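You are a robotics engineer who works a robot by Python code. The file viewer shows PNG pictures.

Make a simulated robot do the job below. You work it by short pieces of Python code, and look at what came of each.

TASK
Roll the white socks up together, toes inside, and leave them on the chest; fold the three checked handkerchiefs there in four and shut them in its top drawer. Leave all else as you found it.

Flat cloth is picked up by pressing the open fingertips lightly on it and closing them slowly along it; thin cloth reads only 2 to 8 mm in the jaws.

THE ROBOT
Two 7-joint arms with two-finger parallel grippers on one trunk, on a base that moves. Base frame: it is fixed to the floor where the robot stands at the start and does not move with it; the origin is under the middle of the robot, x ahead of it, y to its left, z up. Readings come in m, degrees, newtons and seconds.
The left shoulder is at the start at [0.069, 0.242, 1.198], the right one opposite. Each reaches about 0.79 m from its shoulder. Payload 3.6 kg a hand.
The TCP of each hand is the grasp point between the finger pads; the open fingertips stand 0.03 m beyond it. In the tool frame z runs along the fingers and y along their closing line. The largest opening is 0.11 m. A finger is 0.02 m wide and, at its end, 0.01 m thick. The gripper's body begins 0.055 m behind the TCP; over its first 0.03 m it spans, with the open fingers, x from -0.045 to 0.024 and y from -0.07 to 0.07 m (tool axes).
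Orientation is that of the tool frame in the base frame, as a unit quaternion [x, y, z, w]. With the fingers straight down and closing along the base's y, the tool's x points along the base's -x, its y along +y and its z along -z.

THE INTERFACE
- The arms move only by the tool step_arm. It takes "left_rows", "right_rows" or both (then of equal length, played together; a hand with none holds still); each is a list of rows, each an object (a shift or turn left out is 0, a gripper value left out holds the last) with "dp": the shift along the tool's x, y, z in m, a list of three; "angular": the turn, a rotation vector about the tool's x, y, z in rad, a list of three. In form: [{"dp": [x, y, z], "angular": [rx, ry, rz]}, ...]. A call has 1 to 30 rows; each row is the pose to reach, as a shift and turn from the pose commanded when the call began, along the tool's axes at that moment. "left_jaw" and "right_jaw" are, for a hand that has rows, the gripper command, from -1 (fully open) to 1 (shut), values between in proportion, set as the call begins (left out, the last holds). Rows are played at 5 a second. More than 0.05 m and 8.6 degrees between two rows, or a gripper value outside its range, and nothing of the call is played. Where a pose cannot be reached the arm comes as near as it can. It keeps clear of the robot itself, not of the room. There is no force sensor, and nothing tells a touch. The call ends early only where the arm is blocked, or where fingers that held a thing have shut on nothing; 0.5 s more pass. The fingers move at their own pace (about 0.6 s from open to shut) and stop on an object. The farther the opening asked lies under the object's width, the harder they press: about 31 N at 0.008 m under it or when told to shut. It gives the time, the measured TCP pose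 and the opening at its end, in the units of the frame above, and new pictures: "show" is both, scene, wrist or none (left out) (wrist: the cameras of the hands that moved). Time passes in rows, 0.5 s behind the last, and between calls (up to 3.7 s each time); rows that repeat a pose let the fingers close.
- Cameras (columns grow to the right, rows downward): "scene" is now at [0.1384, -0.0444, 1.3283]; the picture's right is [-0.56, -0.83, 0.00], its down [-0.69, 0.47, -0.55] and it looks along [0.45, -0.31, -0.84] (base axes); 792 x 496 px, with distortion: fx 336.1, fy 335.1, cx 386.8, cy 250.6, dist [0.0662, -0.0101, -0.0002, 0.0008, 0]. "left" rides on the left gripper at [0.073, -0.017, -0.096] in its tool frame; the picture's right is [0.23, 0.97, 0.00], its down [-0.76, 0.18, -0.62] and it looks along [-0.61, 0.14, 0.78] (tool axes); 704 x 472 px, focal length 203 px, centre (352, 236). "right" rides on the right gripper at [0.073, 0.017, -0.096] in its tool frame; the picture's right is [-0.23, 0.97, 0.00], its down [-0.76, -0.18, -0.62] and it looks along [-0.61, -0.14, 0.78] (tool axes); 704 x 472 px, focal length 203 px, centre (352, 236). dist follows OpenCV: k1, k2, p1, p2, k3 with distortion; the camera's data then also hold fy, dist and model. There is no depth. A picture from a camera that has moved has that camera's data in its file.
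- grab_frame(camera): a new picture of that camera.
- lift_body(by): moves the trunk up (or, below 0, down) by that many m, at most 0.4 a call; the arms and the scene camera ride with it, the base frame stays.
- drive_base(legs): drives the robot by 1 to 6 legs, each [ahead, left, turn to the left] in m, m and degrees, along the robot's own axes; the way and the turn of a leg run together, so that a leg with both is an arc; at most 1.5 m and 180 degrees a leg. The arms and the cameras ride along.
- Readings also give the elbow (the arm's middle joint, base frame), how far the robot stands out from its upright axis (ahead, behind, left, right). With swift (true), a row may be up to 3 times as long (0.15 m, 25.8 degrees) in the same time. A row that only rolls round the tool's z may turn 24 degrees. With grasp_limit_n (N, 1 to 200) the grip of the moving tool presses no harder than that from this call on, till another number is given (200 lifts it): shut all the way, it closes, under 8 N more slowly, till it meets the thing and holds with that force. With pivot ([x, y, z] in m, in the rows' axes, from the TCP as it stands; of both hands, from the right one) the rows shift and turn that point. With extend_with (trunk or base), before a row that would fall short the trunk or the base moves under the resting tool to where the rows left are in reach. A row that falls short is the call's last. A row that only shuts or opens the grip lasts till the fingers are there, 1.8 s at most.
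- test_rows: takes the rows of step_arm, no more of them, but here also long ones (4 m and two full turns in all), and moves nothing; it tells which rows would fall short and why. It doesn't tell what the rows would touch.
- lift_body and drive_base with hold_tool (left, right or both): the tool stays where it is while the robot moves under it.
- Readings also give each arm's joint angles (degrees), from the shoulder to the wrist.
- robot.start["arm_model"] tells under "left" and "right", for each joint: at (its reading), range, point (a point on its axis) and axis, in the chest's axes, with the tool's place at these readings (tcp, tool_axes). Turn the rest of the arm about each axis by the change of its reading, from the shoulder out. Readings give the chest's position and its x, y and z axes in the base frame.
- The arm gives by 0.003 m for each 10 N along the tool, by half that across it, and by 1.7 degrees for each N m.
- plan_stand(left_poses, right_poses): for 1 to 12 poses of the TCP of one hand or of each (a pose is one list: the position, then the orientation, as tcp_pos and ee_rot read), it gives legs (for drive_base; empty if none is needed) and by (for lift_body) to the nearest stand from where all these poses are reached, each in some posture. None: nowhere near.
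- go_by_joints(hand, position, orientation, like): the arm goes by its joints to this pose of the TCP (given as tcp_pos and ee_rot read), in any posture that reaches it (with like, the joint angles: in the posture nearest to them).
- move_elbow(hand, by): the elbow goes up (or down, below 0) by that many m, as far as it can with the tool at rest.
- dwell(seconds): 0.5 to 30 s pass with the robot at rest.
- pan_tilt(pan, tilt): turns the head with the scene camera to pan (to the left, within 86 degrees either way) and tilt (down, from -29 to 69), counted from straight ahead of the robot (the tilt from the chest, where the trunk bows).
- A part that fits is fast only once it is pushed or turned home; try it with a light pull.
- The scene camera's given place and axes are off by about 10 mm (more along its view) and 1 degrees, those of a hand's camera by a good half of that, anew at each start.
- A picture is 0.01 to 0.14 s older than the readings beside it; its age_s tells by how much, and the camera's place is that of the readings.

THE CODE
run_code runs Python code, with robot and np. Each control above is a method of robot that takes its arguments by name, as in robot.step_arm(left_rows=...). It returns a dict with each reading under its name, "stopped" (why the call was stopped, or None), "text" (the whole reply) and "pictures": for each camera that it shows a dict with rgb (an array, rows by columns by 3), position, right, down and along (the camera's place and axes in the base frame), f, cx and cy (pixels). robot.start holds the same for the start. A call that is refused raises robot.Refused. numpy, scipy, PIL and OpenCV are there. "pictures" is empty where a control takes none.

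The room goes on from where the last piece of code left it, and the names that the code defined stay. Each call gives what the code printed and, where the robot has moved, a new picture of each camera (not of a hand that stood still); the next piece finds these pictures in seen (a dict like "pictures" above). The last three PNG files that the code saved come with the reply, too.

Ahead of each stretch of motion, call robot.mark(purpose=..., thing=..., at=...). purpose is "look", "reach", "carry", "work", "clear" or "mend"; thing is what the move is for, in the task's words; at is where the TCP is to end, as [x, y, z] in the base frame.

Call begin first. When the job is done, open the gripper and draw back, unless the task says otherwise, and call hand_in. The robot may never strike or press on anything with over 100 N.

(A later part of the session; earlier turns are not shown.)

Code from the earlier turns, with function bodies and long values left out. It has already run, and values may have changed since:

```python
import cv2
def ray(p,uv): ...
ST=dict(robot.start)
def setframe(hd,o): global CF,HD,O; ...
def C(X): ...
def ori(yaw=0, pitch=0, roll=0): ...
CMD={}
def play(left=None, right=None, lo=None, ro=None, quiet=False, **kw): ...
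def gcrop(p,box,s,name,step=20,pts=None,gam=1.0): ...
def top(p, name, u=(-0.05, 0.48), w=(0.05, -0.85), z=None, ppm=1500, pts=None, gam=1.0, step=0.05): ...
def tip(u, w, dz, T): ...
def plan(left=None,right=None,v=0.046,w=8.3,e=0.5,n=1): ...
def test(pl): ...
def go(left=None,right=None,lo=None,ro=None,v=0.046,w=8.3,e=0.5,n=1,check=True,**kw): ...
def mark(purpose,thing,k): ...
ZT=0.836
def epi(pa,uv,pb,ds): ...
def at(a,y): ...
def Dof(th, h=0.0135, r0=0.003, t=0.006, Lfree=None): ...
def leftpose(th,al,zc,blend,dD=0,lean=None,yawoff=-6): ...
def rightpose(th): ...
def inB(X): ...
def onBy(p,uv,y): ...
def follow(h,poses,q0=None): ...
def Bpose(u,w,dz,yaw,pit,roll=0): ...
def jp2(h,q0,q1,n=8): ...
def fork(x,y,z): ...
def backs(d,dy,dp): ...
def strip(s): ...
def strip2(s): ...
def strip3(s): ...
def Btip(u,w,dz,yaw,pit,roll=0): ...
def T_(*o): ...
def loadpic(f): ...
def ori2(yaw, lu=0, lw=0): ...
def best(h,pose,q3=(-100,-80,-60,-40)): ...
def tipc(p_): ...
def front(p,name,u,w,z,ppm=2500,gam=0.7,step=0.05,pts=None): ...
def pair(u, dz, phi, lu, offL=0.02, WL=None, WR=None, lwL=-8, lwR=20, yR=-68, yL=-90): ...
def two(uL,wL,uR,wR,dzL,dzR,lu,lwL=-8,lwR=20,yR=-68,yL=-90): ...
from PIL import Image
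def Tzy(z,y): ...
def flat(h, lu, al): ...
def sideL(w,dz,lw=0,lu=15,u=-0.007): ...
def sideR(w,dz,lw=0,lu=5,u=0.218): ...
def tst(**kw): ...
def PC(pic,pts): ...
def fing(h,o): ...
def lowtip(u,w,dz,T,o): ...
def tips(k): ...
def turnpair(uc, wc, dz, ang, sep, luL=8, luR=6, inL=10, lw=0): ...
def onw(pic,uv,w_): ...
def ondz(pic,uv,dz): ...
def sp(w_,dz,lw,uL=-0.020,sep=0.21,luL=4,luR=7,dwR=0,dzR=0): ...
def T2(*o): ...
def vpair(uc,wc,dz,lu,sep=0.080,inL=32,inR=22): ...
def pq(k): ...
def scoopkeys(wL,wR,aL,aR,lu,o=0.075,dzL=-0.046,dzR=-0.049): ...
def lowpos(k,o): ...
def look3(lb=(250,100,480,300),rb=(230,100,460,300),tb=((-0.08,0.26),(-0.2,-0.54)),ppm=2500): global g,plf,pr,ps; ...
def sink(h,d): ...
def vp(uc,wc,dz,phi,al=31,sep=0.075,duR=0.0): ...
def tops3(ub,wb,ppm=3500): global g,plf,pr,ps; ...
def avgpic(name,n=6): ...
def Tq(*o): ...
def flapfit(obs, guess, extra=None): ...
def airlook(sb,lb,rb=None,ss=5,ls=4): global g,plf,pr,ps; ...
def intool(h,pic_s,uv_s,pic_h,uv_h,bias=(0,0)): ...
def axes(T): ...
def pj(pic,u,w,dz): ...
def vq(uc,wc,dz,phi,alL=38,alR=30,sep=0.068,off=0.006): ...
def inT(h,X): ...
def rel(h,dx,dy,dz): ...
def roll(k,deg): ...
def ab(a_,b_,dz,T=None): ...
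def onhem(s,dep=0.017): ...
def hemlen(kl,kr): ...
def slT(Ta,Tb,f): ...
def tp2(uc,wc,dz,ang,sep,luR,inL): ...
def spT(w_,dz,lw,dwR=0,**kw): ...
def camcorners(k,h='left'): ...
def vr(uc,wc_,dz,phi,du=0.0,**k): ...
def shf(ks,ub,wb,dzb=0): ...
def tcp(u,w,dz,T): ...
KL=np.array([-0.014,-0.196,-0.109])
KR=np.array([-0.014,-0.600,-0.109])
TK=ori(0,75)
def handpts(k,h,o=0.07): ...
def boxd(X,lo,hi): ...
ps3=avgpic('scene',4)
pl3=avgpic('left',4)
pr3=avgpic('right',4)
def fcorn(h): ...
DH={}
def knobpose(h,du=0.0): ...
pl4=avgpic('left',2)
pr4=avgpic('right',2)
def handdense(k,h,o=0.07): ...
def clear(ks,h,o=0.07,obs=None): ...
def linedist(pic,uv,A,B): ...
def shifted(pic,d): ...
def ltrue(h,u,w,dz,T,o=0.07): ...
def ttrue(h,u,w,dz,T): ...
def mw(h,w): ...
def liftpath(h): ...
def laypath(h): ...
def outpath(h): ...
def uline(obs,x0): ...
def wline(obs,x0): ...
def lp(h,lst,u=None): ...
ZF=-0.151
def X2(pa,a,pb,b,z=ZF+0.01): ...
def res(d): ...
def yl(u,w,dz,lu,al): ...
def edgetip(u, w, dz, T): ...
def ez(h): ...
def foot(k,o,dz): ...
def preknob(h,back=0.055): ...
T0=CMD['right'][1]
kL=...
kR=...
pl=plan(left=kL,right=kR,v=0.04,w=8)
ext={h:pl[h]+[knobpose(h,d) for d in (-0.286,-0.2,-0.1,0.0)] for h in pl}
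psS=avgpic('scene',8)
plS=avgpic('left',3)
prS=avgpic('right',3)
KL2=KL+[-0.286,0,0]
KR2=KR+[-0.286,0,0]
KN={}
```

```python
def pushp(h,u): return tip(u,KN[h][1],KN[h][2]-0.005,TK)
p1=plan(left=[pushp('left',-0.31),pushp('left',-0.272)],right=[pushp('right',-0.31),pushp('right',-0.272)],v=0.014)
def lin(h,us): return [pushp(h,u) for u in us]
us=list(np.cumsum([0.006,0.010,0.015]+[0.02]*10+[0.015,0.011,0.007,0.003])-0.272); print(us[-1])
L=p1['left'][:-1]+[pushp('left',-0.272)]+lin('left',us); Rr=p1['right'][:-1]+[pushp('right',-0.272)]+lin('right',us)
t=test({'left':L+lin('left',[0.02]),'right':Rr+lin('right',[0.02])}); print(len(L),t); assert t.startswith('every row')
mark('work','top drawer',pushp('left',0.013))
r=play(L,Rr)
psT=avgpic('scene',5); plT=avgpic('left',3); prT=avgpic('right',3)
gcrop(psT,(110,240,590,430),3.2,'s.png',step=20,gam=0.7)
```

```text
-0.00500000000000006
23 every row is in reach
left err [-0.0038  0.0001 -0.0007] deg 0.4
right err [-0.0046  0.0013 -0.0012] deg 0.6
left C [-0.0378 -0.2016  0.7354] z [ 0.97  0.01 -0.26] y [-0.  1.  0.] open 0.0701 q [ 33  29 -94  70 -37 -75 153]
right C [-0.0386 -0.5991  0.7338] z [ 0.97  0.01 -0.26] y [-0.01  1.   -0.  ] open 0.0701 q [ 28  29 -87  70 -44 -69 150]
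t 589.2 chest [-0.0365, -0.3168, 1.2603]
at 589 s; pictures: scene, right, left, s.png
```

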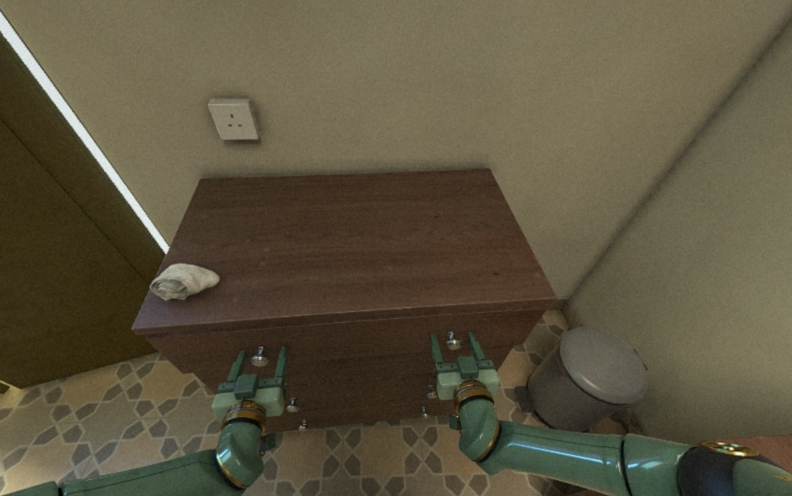

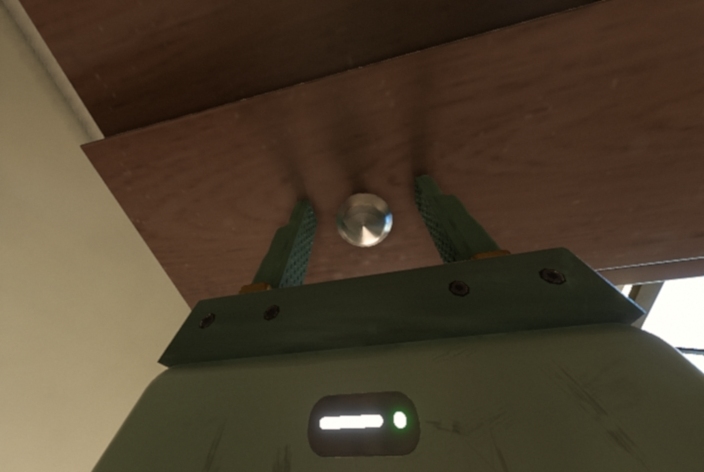

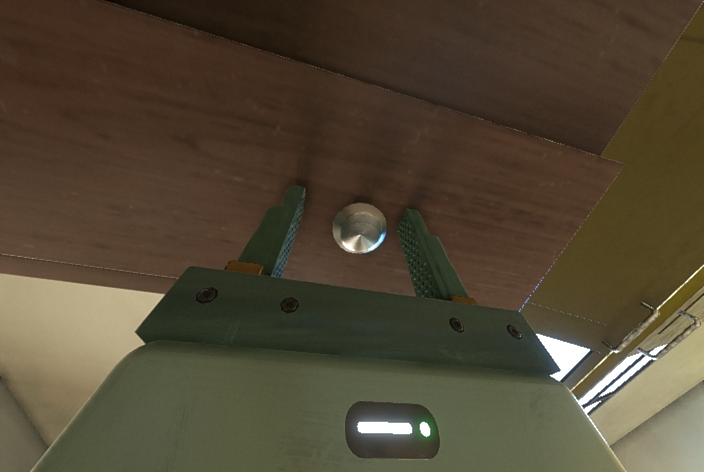

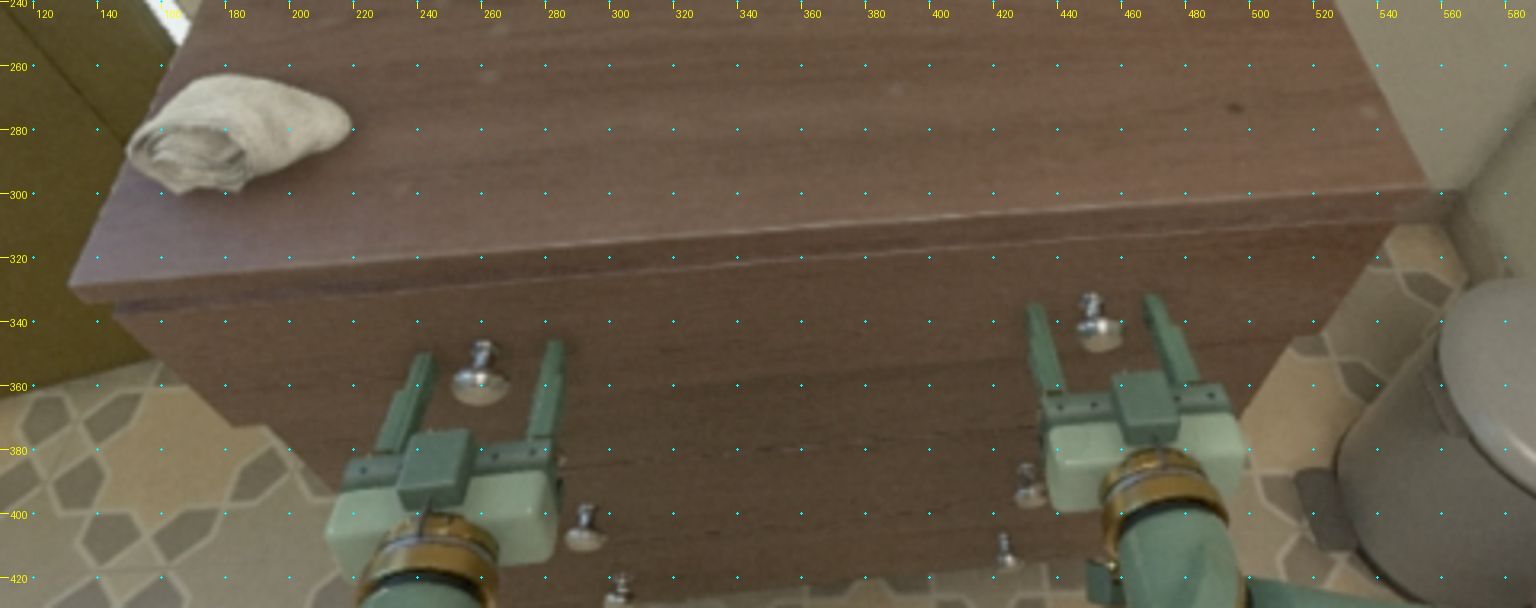

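```python
def eu(): return [round(float((np.array(ST[h+'_tcp_pos'])-CMD[h][0])@CF[:,0]),4) for h in ('left','right')]
print('gap',ondz(psT,(259.5,360),-0.109)[0]-KL[0],ondz(psT,(452.5,344.5),-0.109)[0]-KR[0])
up_=0.014
us=[-0.001,0.004,0.009,0.012,up_]
r=play(lin('left',us),lin('right',us),quiet=True); print(up_,eu())
while -np.mean(eu())<0.0062 and up_<0.024:
    up_+=0.003
    r=play(lin('left',[up_]),lin('right',[up_]),quiet=True); print(round(up_,3),eu())
psU=avgpic('scene',5); plU=avgpic('left',3); prU=avgpic('right',3)
gcrop(psU,(110,240,590,430),3.2,'s.png',step=20,gam=0.7)
```

```text
gap -0.018013892646680088 -0.01930777960479514
0.014 [-0.0049, -0.0057]
0.017 [-0.0079, -0.0087]
at 591 s; pictures: scene, right, left, s.png
```

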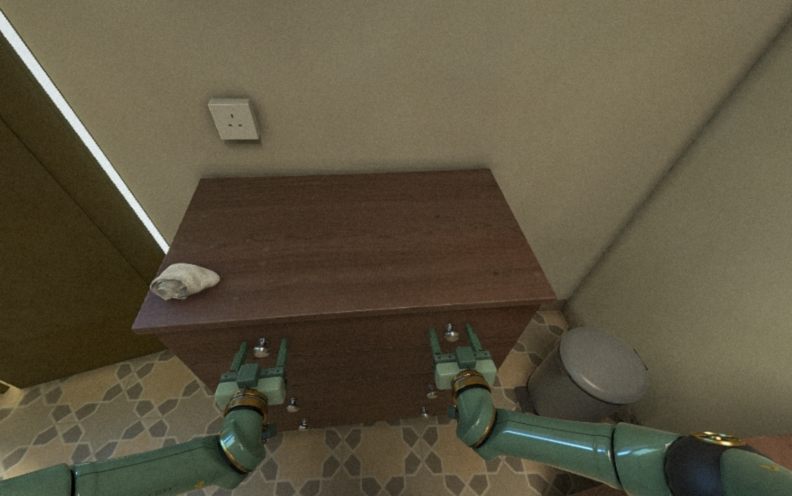

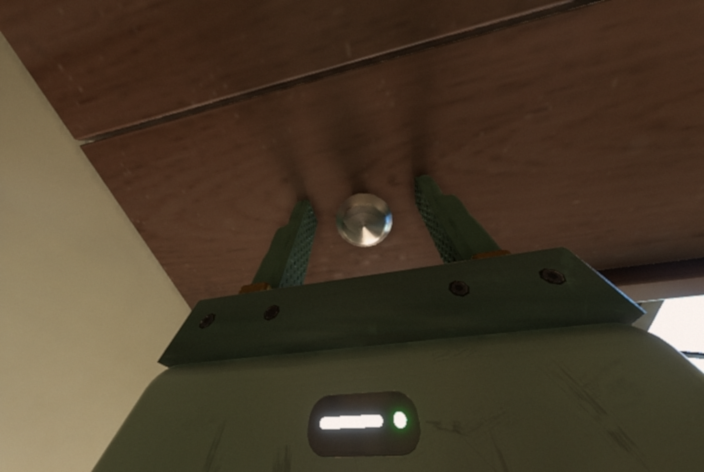

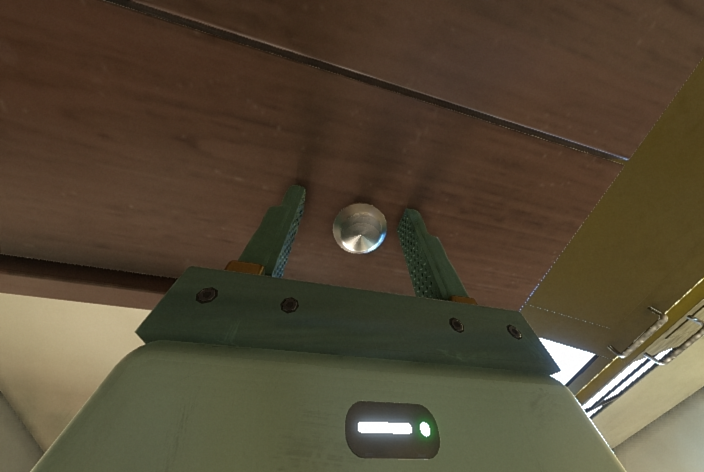

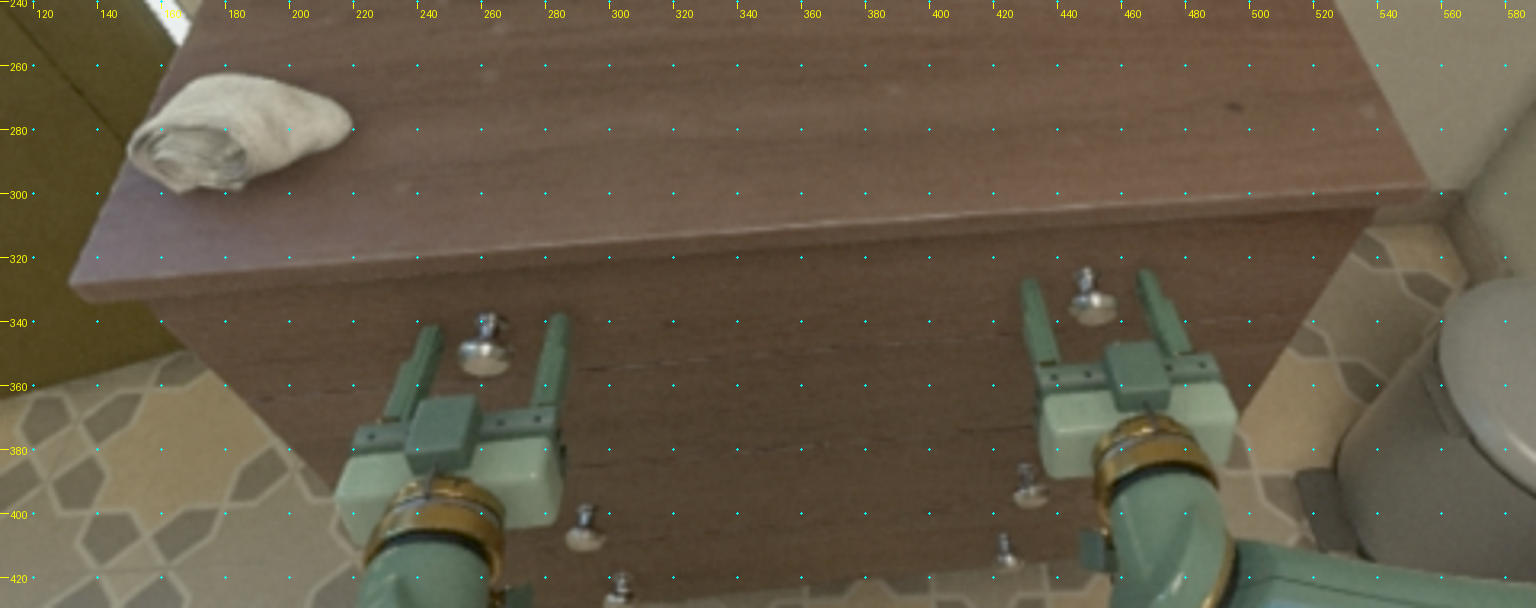

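```python
mark('clear','top drawer',pushp('left',-0.15))
r=go(left=[pushp('left',-0.15)],right=[pushp('right',-0.15)],v=0.025)
psV=avgpic('scene',8); plV=avgpic('left',4); prV=avgpic('right',4)
a=Image.new('RGB',(1440,1140))
a.paste(Image.fromarray((255*(ps3['rgb']/255.)**0.7).astype(np.uint8)).crop((110,240,590,430)).resize((1440,570),Image.BICUBIC),(0,0))
a.paste(Image.fromarray((255*(psV['rgb']/255.)**0.7).astype(np.uint8)).crop((110,240,590,430)).resize((1440,570),Image.BICUBIC),(0,570)); a.save('cmp.png')
gcrop(psV,(135,250,235,315),14,'sock.png',step=10,gam=0.9)
def shiftpx(box):
    A=cv2.cvtColor(ps3['rgb'][box[1]:box[3],box[0]:box[2]],cv2.COLOR_RGB2GRAY).astype(np.float32); B=cv2.cvtColor(psV['rgb'][box[1]-5:box[3]+5,box[0]-5:box[2]+5],cv2.COLOR_RGB2GRAY).astype(np.float32)
    m=cv2.matchTemplate(cv2.resize(B,None,fx=4,fy=4,interpolation=cv2.INTER_CUBIC),cv2.resize(A,None,fx=4,fy=4,interpolation=cv2.INTER_CUBIC),cv2.TM_CCOEFF_NORMED); _,v,_,l=cv2.minMaxLoc(m); return (l[0]/4-5,l[1]/4-5,round(v,2))
print('knobL',shiftpx((250,340,272,360)),'knobR',shiftpx((441,325,462,344)),'socks',shiftpx((145,258,222,305)),'socket',shiftpx((205,95,262,143)),'bin',shiftpx((560,325,650,405)))
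```

```text
left err [ 0.0004 -0.0005  0.    ] deg 0.1
right err [-0.0007 -0.     -0.001 ] deg 0.2
left C [-0.1786 -0.2022  0.7361] z [ 0.97  0.   -0.26] y [-0.  1.  0.] open 0.0701 q [ 18  35 -94  85 -41 -92 156]
right C [-0.1797 -0.6004  0.734 ] z [ 0.97 -0.   -0.26] y [ 0.  1. -0.] open 0.0699 q [ 12  35 -87  85 -48 -86 152]
t 593.2 chest [-0.035, -0.3174, 1.2598]
knobL (0.0, -0.25, 0.97) knobR (-0.25, 0.0, 0.97) socks (0.25, -0.25, 1.0) socket (0.0, 0.0, 0.99) bin (0.0, 0.0, 0.99)
at 593 s; pictures: scene, right, left, cmp.png, sock.png
```

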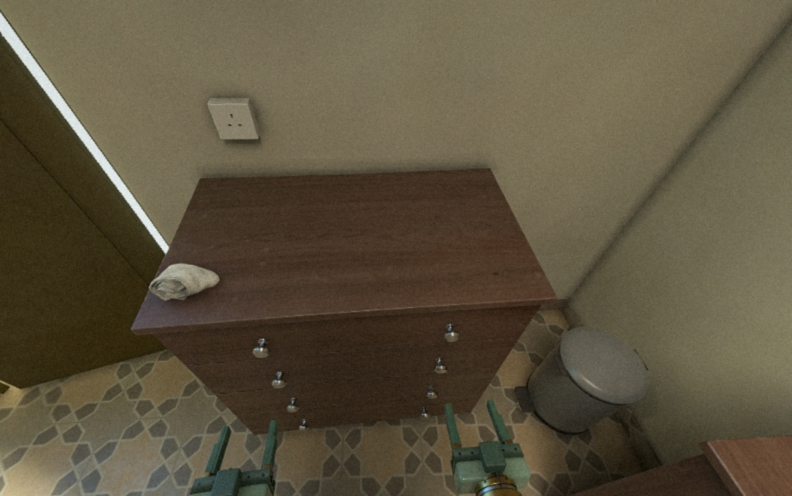

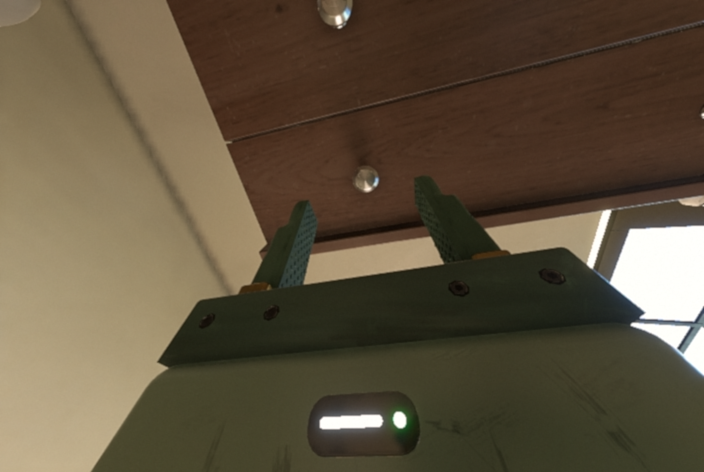

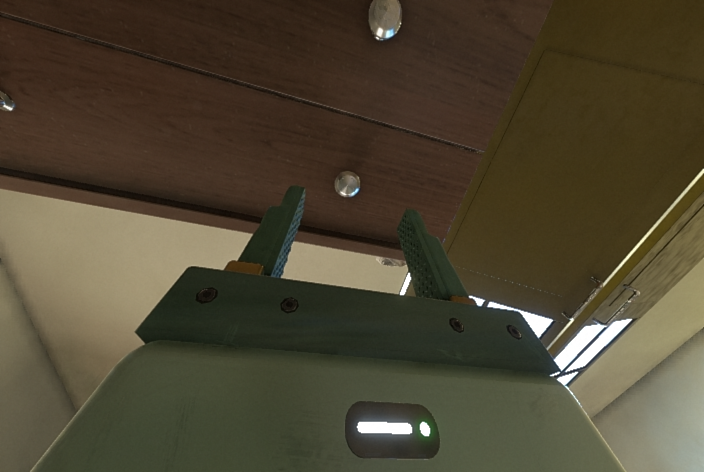

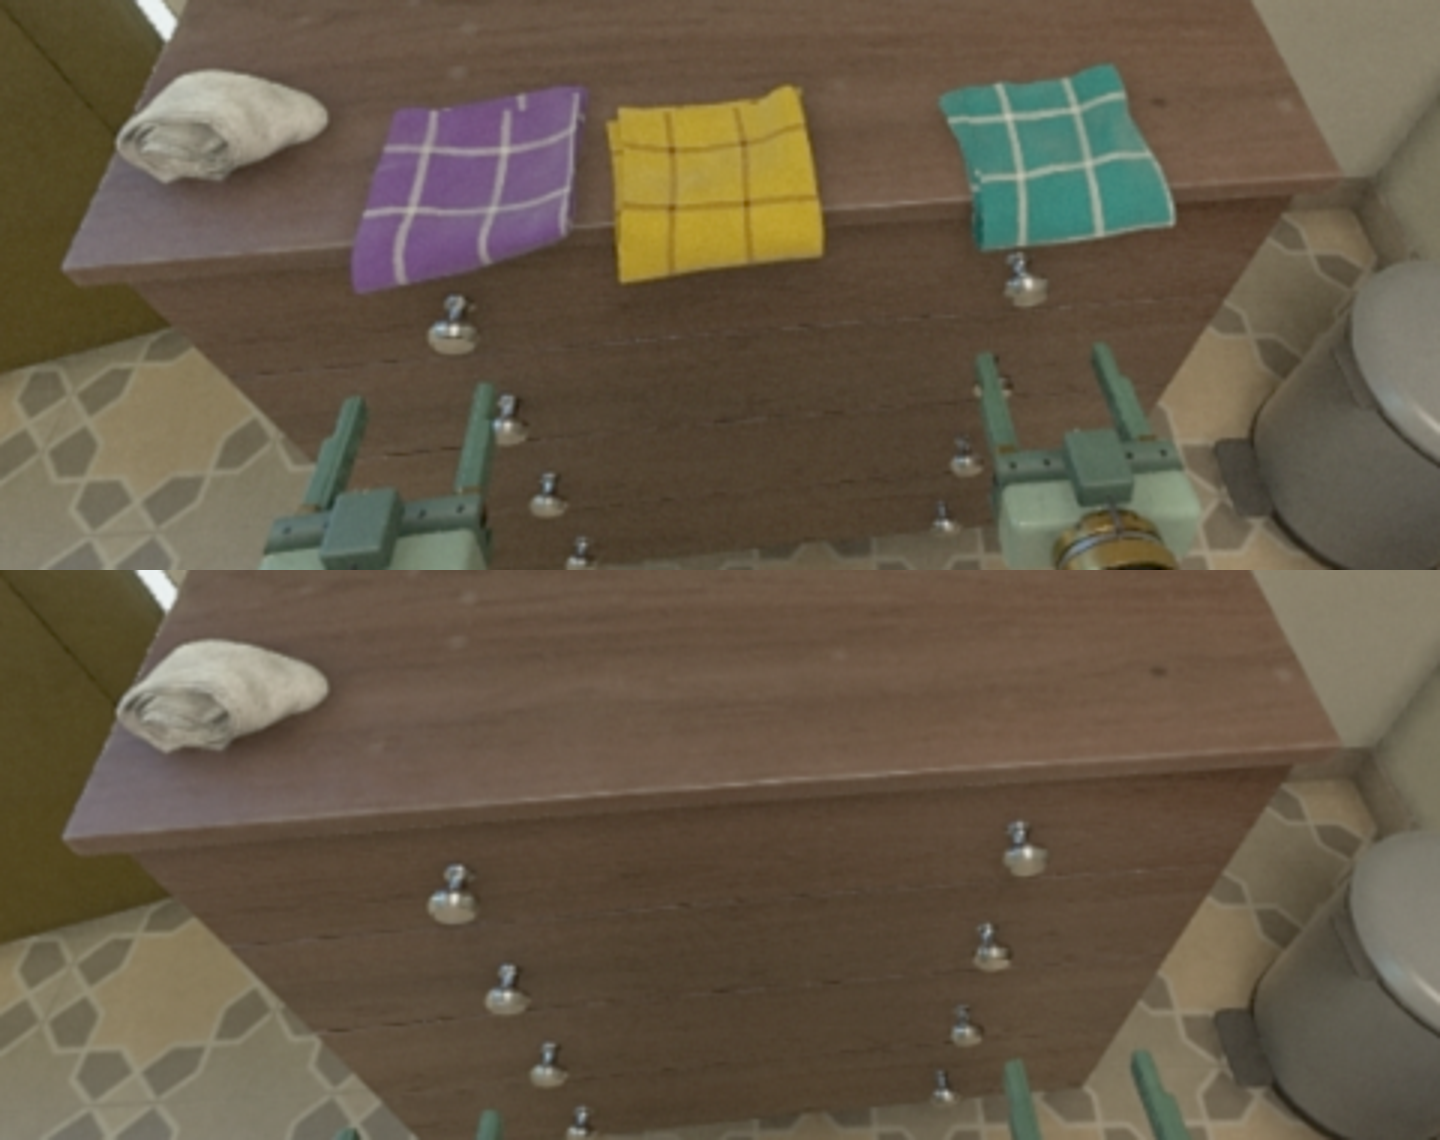

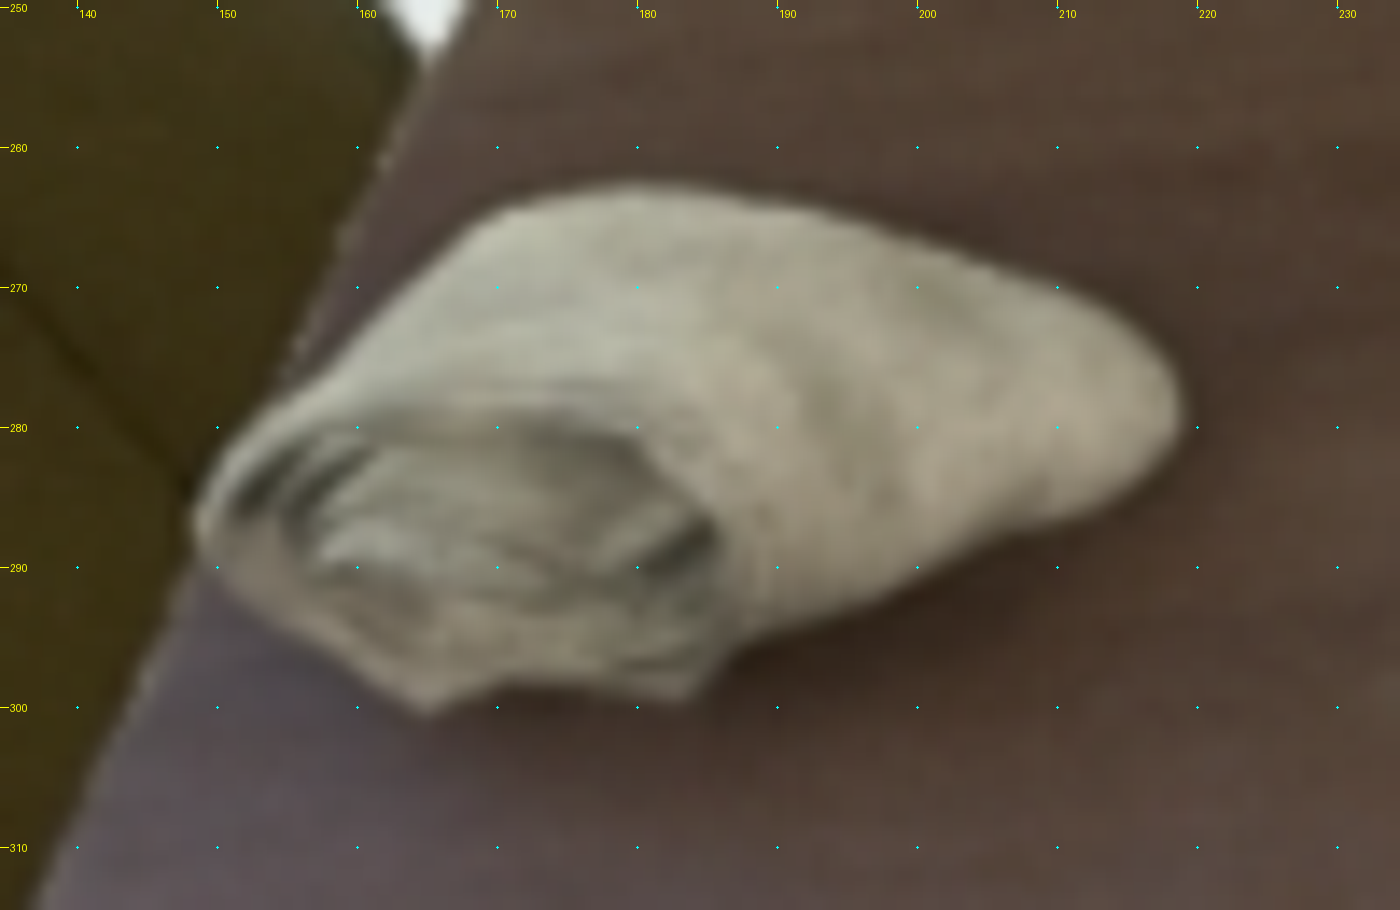

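Request:
hand_in()

```text
Handed in.
```

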